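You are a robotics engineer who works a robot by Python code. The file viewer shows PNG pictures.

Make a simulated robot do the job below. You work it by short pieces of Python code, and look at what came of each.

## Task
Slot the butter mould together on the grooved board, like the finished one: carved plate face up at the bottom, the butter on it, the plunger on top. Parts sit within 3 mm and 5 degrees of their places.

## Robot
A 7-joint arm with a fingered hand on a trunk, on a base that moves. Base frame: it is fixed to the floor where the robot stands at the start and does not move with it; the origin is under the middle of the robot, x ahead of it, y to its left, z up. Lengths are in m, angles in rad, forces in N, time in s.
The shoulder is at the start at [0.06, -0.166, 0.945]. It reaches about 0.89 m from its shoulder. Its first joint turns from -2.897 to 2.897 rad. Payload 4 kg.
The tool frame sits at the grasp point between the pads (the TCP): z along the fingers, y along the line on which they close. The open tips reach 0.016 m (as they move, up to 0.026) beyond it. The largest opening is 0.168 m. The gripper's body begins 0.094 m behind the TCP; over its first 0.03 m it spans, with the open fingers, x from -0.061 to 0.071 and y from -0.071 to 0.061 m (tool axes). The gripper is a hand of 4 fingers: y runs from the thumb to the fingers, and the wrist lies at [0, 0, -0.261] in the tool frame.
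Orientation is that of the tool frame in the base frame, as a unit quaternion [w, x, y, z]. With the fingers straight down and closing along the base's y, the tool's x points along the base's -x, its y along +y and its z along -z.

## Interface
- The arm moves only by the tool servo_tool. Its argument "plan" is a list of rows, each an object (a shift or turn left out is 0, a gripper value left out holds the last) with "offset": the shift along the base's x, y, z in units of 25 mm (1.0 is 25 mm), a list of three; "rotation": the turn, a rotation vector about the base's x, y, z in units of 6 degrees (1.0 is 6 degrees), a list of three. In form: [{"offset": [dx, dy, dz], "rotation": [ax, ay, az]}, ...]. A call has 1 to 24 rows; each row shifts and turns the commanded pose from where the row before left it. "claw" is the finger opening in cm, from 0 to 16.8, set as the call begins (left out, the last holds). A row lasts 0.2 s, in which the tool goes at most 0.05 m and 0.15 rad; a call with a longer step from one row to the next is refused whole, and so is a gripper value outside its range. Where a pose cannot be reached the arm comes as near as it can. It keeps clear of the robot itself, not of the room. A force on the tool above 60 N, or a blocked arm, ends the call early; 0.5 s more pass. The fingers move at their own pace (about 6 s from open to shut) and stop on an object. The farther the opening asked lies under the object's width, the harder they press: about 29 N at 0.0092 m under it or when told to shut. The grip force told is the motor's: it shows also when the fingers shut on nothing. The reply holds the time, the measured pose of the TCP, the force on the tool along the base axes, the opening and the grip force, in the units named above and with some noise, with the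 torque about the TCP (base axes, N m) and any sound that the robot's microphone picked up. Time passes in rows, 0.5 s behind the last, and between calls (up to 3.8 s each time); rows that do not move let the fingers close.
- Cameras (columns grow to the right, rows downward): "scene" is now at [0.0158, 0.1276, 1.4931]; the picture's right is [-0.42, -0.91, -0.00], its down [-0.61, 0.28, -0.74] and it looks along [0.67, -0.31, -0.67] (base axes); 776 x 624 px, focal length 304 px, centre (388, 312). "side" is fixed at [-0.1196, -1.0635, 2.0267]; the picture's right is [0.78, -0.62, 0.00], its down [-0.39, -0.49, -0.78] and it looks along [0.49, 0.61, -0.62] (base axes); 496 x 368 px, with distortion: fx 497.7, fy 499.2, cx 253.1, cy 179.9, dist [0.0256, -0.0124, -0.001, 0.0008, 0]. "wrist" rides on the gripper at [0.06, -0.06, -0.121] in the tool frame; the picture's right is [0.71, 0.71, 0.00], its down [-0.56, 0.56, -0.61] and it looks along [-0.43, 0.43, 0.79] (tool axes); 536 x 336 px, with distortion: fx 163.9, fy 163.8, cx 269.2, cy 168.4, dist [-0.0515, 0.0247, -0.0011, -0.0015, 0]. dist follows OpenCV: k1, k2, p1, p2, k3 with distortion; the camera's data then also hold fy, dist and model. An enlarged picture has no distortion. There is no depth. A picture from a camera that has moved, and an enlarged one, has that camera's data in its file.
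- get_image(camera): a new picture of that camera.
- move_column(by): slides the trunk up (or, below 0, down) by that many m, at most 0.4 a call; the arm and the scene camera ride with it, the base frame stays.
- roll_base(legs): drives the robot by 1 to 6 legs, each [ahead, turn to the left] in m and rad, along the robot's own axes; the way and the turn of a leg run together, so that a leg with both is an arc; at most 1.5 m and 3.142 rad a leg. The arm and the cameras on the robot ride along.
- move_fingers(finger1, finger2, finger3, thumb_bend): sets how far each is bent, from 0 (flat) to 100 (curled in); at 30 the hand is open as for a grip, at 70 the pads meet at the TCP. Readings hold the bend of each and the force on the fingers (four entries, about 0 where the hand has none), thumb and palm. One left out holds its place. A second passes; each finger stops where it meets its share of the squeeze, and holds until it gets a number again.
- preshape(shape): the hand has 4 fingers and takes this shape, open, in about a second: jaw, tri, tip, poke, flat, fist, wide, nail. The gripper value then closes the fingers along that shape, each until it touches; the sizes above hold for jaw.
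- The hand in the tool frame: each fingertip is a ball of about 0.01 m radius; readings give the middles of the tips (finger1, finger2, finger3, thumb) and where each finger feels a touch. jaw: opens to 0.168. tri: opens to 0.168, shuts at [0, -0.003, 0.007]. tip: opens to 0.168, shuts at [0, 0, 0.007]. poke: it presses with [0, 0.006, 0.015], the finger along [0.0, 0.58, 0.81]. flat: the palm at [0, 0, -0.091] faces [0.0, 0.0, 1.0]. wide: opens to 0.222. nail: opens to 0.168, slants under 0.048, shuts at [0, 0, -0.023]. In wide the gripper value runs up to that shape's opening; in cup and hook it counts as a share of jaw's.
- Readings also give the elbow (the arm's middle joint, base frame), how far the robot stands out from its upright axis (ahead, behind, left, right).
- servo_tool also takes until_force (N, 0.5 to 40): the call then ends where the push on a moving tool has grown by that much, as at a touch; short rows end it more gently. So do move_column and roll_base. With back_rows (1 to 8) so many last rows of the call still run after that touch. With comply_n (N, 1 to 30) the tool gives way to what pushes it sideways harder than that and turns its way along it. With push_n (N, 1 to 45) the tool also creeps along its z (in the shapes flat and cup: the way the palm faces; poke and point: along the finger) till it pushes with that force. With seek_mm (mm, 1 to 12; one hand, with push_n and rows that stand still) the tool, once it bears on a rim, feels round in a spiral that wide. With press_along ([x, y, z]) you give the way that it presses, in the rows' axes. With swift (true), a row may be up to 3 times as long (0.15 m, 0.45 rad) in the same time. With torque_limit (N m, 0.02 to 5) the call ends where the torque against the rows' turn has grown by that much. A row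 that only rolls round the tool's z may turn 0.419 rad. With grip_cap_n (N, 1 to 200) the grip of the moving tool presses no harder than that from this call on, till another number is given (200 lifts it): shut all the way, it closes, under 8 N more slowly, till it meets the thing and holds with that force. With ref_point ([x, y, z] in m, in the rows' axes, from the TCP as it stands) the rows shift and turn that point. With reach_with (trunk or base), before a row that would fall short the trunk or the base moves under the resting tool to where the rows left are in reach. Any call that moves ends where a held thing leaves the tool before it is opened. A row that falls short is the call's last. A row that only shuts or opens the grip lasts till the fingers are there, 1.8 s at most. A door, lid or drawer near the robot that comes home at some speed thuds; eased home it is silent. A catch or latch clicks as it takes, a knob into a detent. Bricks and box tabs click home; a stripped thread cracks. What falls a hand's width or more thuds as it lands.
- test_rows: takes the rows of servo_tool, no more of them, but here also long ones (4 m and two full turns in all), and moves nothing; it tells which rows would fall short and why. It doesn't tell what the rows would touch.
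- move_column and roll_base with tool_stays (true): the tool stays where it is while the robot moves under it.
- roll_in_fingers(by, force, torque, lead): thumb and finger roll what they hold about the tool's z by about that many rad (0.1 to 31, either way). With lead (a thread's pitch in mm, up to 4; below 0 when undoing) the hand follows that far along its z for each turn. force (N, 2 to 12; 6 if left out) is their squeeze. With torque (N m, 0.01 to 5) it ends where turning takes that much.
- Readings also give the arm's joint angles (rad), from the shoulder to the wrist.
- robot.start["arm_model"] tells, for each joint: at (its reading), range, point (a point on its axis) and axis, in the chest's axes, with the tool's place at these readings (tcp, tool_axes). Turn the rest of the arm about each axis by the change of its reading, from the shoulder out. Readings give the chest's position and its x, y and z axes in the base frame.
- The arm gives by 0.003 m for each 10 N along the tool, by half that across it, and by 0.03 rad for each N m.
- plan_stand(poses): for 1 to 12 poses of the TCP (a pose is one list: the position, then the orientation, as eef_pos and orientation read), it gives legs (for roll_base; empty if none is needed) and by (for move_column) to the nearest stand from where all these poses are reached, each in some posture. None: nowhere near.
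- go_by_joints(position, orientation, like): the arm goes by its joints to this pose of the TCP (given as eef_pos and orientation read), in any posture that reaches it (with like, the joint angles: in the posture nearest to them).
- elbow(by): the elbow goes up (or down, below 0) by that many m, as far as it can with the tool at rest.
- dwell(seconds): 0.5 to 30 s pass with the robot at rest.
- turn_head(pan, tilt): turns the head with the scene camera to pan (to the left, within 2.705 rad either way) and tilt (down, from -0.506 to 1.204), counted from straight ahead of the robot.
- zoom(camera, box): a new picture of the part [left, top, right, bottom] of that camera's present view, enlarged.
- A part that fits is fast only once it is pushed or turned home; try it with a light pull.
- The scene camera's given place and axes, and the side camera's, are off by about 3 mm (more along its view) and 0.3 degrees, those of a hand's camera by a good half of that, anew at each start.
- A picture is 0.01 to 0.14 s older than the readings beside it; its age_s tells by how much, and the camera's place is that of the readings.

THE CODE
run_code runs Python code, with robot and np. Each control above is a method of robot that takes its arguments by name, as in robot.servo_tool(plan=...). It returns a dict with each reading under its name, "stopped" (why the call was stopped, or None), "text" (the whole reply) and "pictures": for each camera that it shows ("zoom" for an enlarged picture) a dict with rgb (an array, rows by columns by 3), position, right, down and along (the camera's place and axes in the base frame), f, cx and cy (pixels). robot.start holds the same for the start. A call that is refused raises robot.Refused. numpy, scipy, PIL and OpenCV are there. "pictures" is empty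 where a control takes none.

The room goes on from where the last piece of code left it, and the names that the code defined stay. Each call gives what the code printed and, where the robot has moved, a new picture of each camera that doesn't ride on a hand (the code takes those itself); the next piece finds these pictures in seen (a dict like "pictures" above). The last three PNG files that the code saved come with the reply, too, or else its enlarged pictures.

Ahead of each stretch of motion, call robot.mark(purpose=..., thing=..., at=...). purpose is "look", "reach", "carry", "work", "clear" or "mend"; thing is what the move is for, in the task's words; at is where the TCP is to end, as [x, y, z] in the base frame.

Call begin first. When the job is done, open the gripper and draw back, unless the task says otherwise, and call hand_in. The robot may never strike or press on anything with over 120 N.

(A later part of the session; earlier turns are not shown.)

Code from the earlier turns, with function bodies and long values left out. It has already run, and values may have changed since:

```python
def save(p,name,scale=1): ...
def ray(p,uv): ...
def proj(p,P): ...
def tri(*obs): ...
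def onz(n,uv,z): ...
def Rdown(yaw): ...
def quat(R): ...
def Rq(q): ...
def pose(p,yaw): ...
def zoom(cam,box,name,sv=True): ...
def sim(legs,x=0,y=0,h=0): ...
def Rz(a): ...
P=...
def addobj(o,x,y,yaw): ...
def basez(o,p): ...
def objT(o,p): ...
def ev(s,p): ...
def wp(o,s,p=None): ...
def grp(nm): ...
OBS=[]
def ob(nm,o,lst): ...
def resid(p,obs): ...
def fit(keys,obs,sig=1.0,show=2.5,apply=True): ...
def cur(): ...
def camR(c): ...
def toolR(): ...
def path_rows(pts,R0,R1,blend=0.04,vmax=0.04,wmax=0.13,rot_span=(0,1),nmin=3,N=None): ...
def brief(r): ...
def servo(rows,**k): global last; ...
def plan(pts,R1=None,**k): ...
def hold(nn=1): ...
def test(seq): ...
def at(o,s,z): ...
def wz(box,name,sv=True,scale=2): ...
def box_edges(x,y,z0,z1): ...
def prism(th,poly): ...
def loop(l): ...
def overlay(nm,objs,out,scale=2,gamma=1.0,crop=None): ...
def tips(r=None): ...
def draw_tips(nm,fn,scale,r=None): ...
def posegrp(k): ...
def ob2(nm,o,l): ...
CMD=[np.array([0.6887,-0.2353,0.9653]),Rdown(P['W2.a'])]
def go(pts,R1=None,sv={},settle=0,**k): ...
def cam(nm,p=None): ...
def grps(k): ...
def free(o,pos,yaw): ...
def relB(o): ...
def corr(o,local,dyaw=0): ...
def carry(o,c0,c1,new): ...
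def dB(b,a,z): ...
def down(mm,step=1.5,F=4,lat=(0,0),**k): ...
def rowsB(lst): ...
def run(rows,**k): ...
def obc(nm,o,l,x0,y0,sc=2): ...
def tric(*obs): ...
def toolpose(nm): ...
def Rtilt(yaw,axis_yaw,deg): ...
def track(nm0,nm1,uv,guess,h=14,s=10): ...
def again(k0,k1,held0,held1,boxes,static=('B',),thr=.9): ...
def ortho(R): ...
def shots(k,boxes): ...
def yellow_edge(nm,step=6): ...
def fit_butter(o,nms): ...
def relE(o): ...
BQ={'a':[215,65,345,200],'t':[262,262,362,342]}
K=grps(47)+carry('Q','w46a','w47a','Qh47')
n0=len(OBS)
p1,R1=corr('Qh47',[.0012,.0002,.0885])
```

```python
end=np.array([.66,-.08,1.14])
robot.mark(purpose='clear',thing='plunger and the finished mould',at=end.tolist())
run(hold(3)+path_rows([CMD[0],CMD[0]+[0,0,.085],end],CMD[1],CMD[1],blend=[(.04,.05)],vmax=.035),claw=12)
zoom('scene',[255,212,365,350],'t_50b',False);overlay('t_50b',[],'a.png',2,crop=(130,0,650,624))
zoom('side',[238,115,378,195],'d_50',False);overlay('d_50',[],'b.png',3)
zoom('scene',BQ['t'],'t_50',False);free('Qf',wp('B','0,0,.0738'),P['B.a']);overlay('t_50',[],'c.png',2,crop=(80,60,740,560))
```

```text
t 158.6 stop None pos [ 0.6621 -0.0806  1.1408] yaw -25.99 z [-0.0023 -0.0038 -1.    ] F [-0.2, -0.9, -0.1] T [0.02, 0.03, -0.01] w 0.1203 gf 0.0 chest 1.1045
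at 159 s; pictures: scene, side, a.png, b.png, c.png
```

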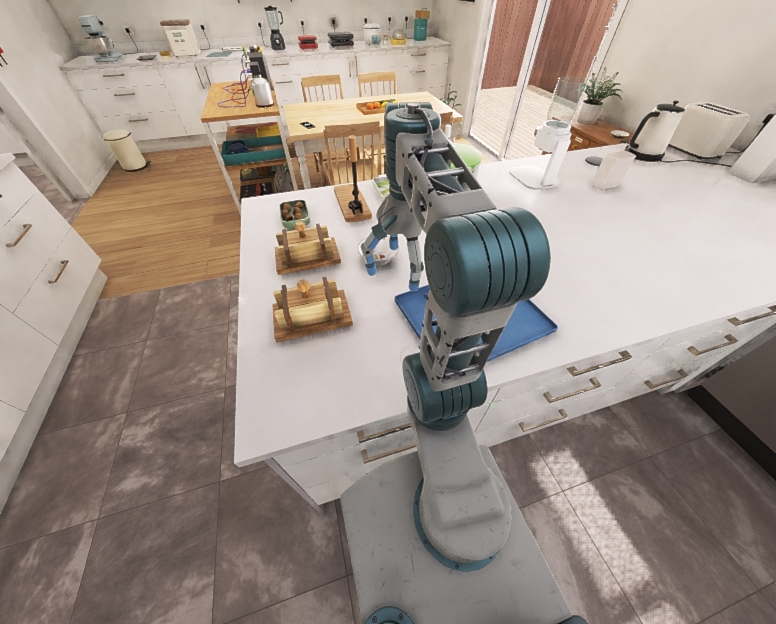

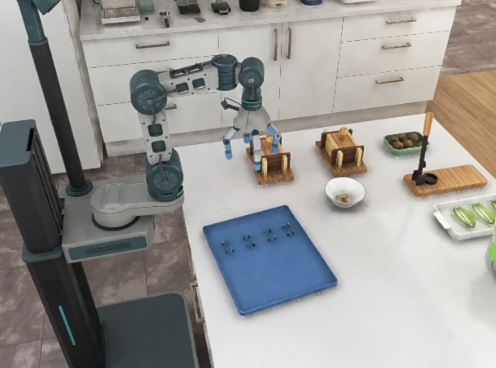

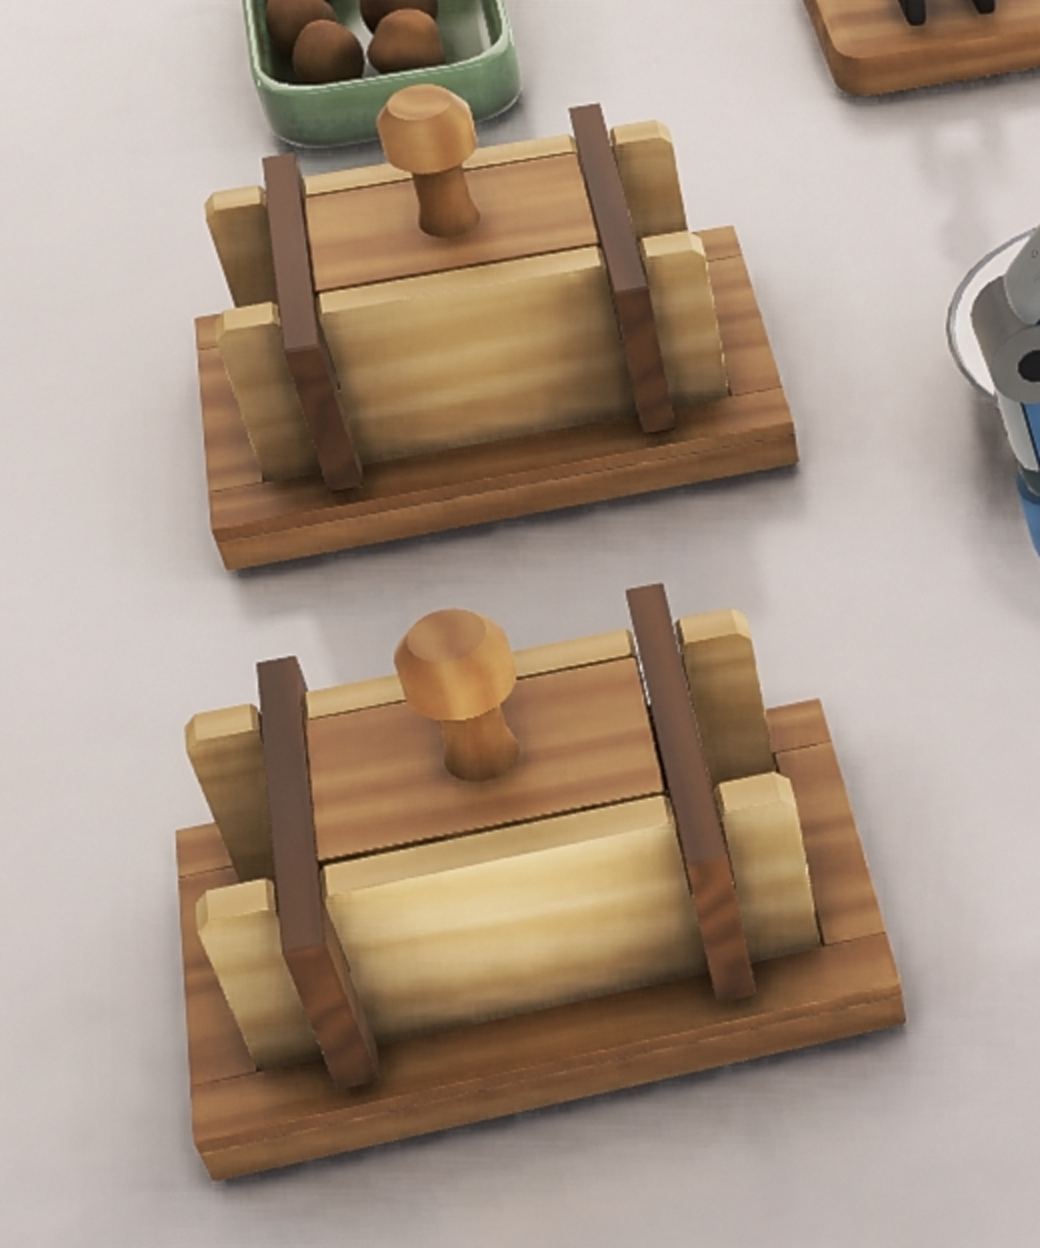

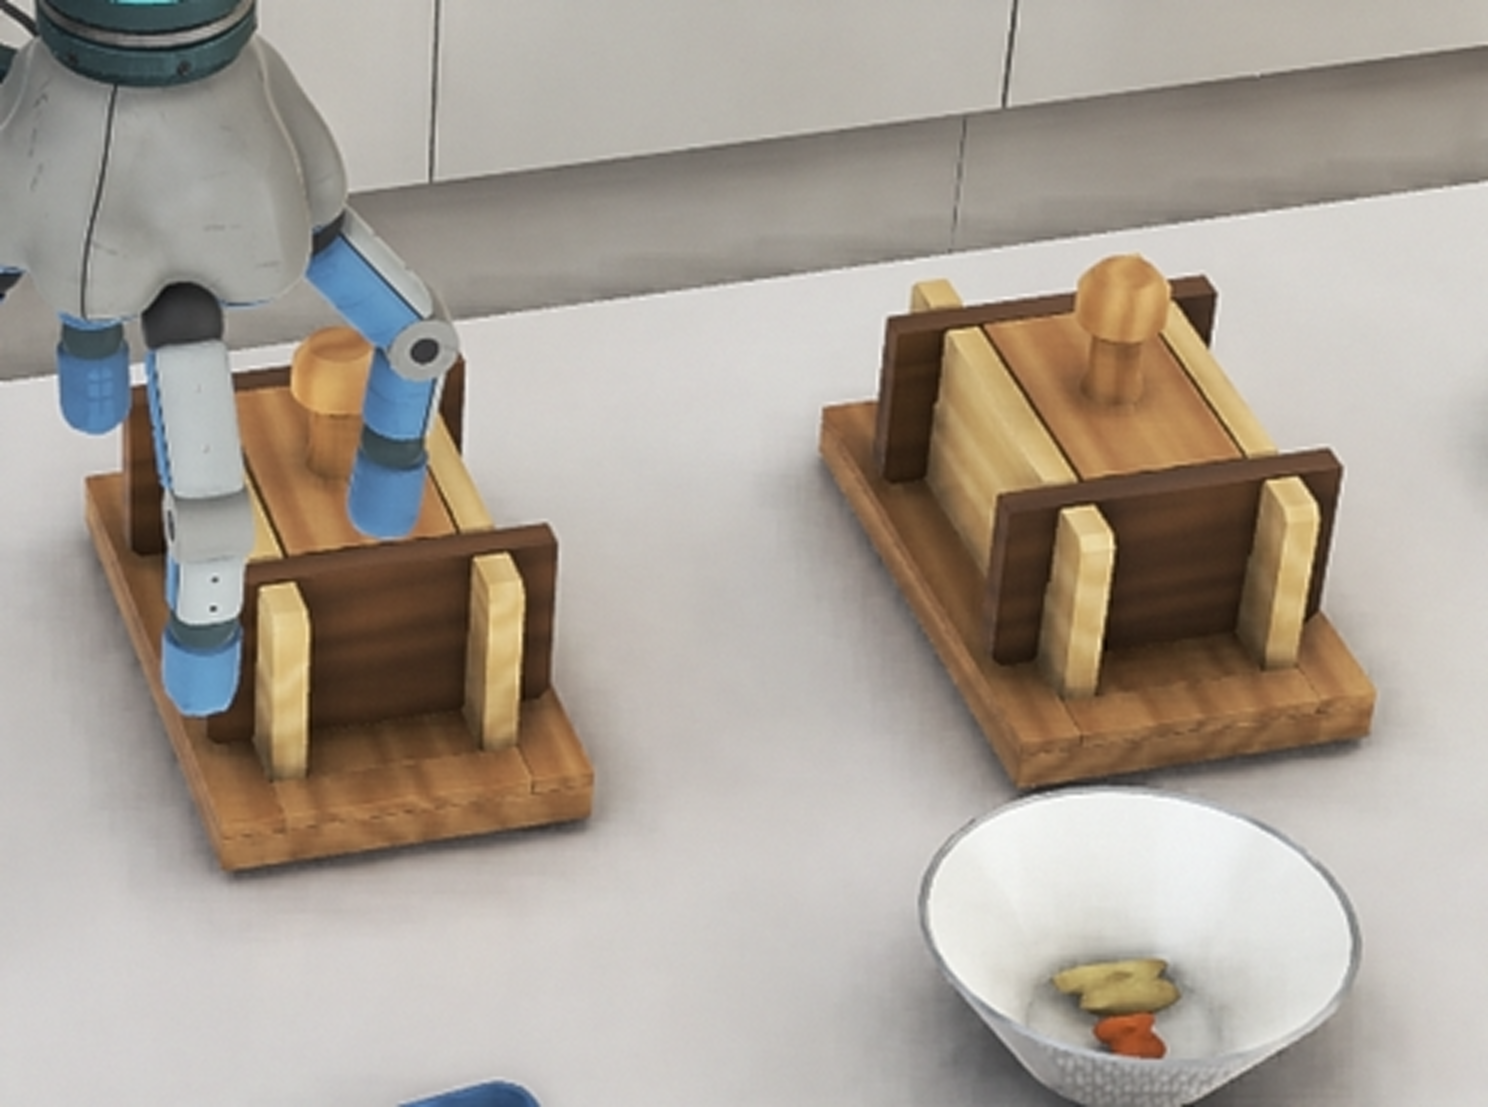

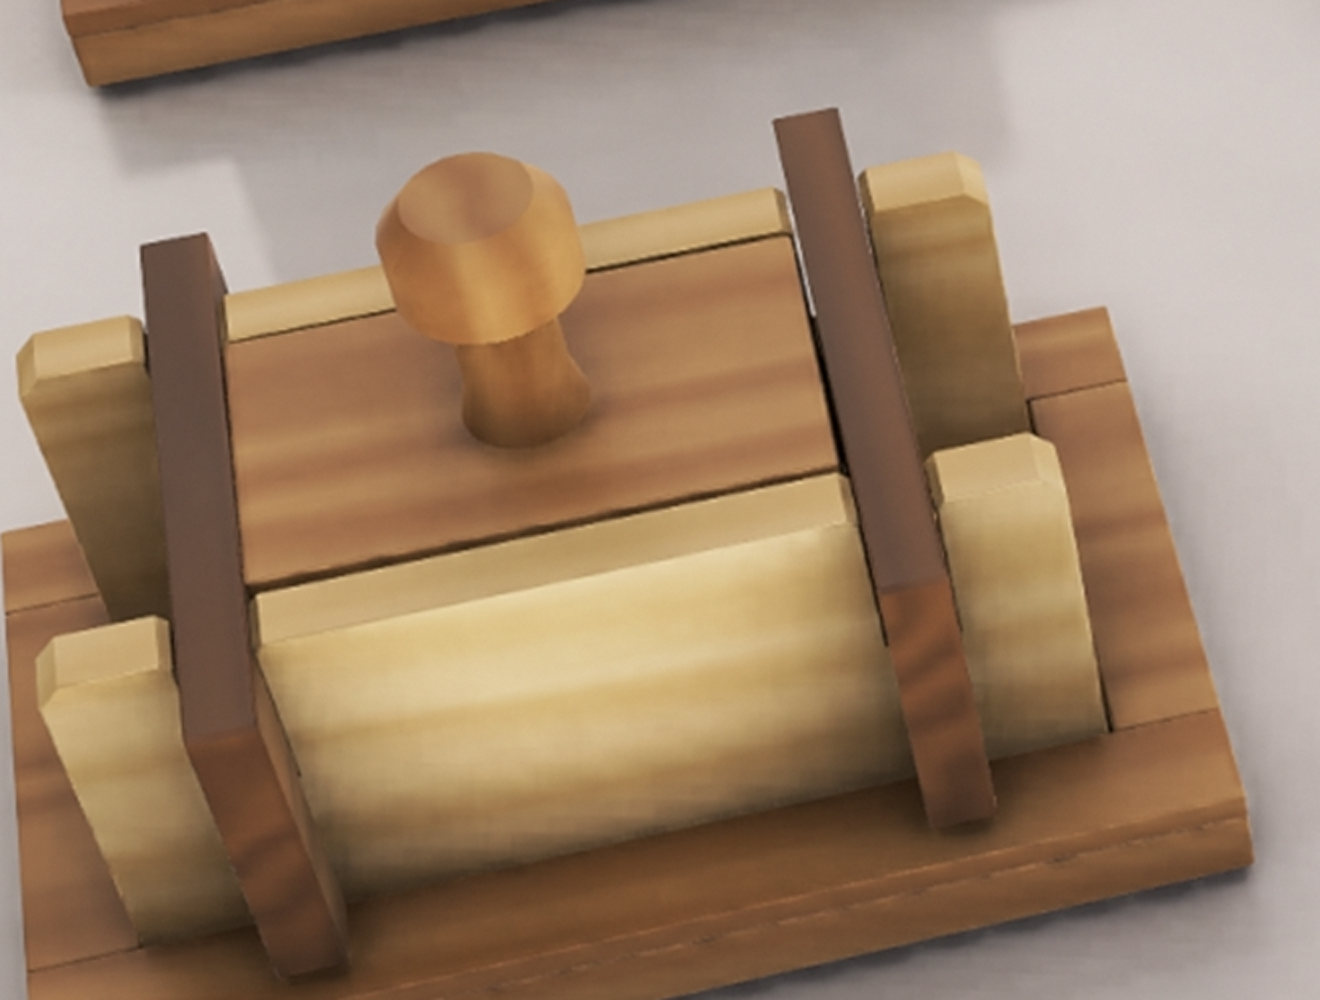

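```python
n0=len(OBS);addobj('F',*wp('B','.275,-.018,0')[:2],-25.4)
ob('t_fin','F',[('BW,BL,BH',85,321),('BW,-BL,BH',629,227),('-BW,-BL,0',695,467),('-BW,BL,0',118,577),('-GW,-GL,BH',626,399),('-GW,GL,BH',154,486)])
_=fit(['F.x','F.y','F.a'],OBS[n0:])
n0=len(OBS);addobj('Bz',P['B.x'],P['B.y'],-25.4);P['Bz.z']=P['TZ']
obc('t_50','Bz',[('BW,-BL,BH',1106,306),('GW,-GL,BH',1030,400),('-GW,-GL,BH',1114,733),('-GW,GL,BH',140,949),('-BW,-BL,0',1255,863),('BW,BL,BH',1,533)],80,60)
_=fit(['Bz.x','Bz.y','Bz.a'],OBS[n0:])
def loc(nm,o,uv): R,T=objT(o,P);return ((onz(cam(nm),uv,P['TZ']+.085)-T)@R*1000)[:2].round(1)
for name,a,b in [('left end wall far',(153,157),(139,245)),('left end wall near',(176,352),(186,740)),('right end wall far',(494,103),(837,107)),('right end wall near',(541,289),(947,579)),('far wall',(463,135),(778,187)),('near wall',(213,296),(256,595)),('plunger far right',(468,154),(790,236)),('plunger near left',(207,292),(246,584))]:
    A=loc('t_fin','F',a);B=loc('t_50','Bz',(80+b[0]/2,60+b[1]/2));print(name,A,B,(B-A).round(1))
```

```text
rms 0.72
F.x=1108.8±0.3; F.y=-62.0±0.2; F.a=-25.37±0.12°
rms 0.64
Bz.x=867.6±0.2; Bz.y=72.9±0.2; Bz.a=-25.42±0.11°
left end wall far [62.  62.1] [61.  62.5] [-1.   0.4]
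left end wall near [-59.   61.9] [-59.4  62.1] [-0.4  0.2]
right end wall far [ 60.9 -62.5] [ 61.5 -62. ] [0.6 0.5]
right end wall near [-59.6 -61.9] [-59.9 -61.6] [-0.3  0.3]
far wall [ 43.1 -48.6] [ 43.3 -48.6] [0.2 0. ]
near wall [-30.5  47.5] [-30.5  48.9] [0.  1.4]
plunger far right [ 30.2 -48.7] [ 30.  -48.8] [-0.2 -0.1]
plunger near left [-27.6  49.3] [-27.5  50.3] [0.1 1. ]
at 159 s; pictures: none, as the robot has not moved
```

Request:
hand_in()

```text
Handed in.
```

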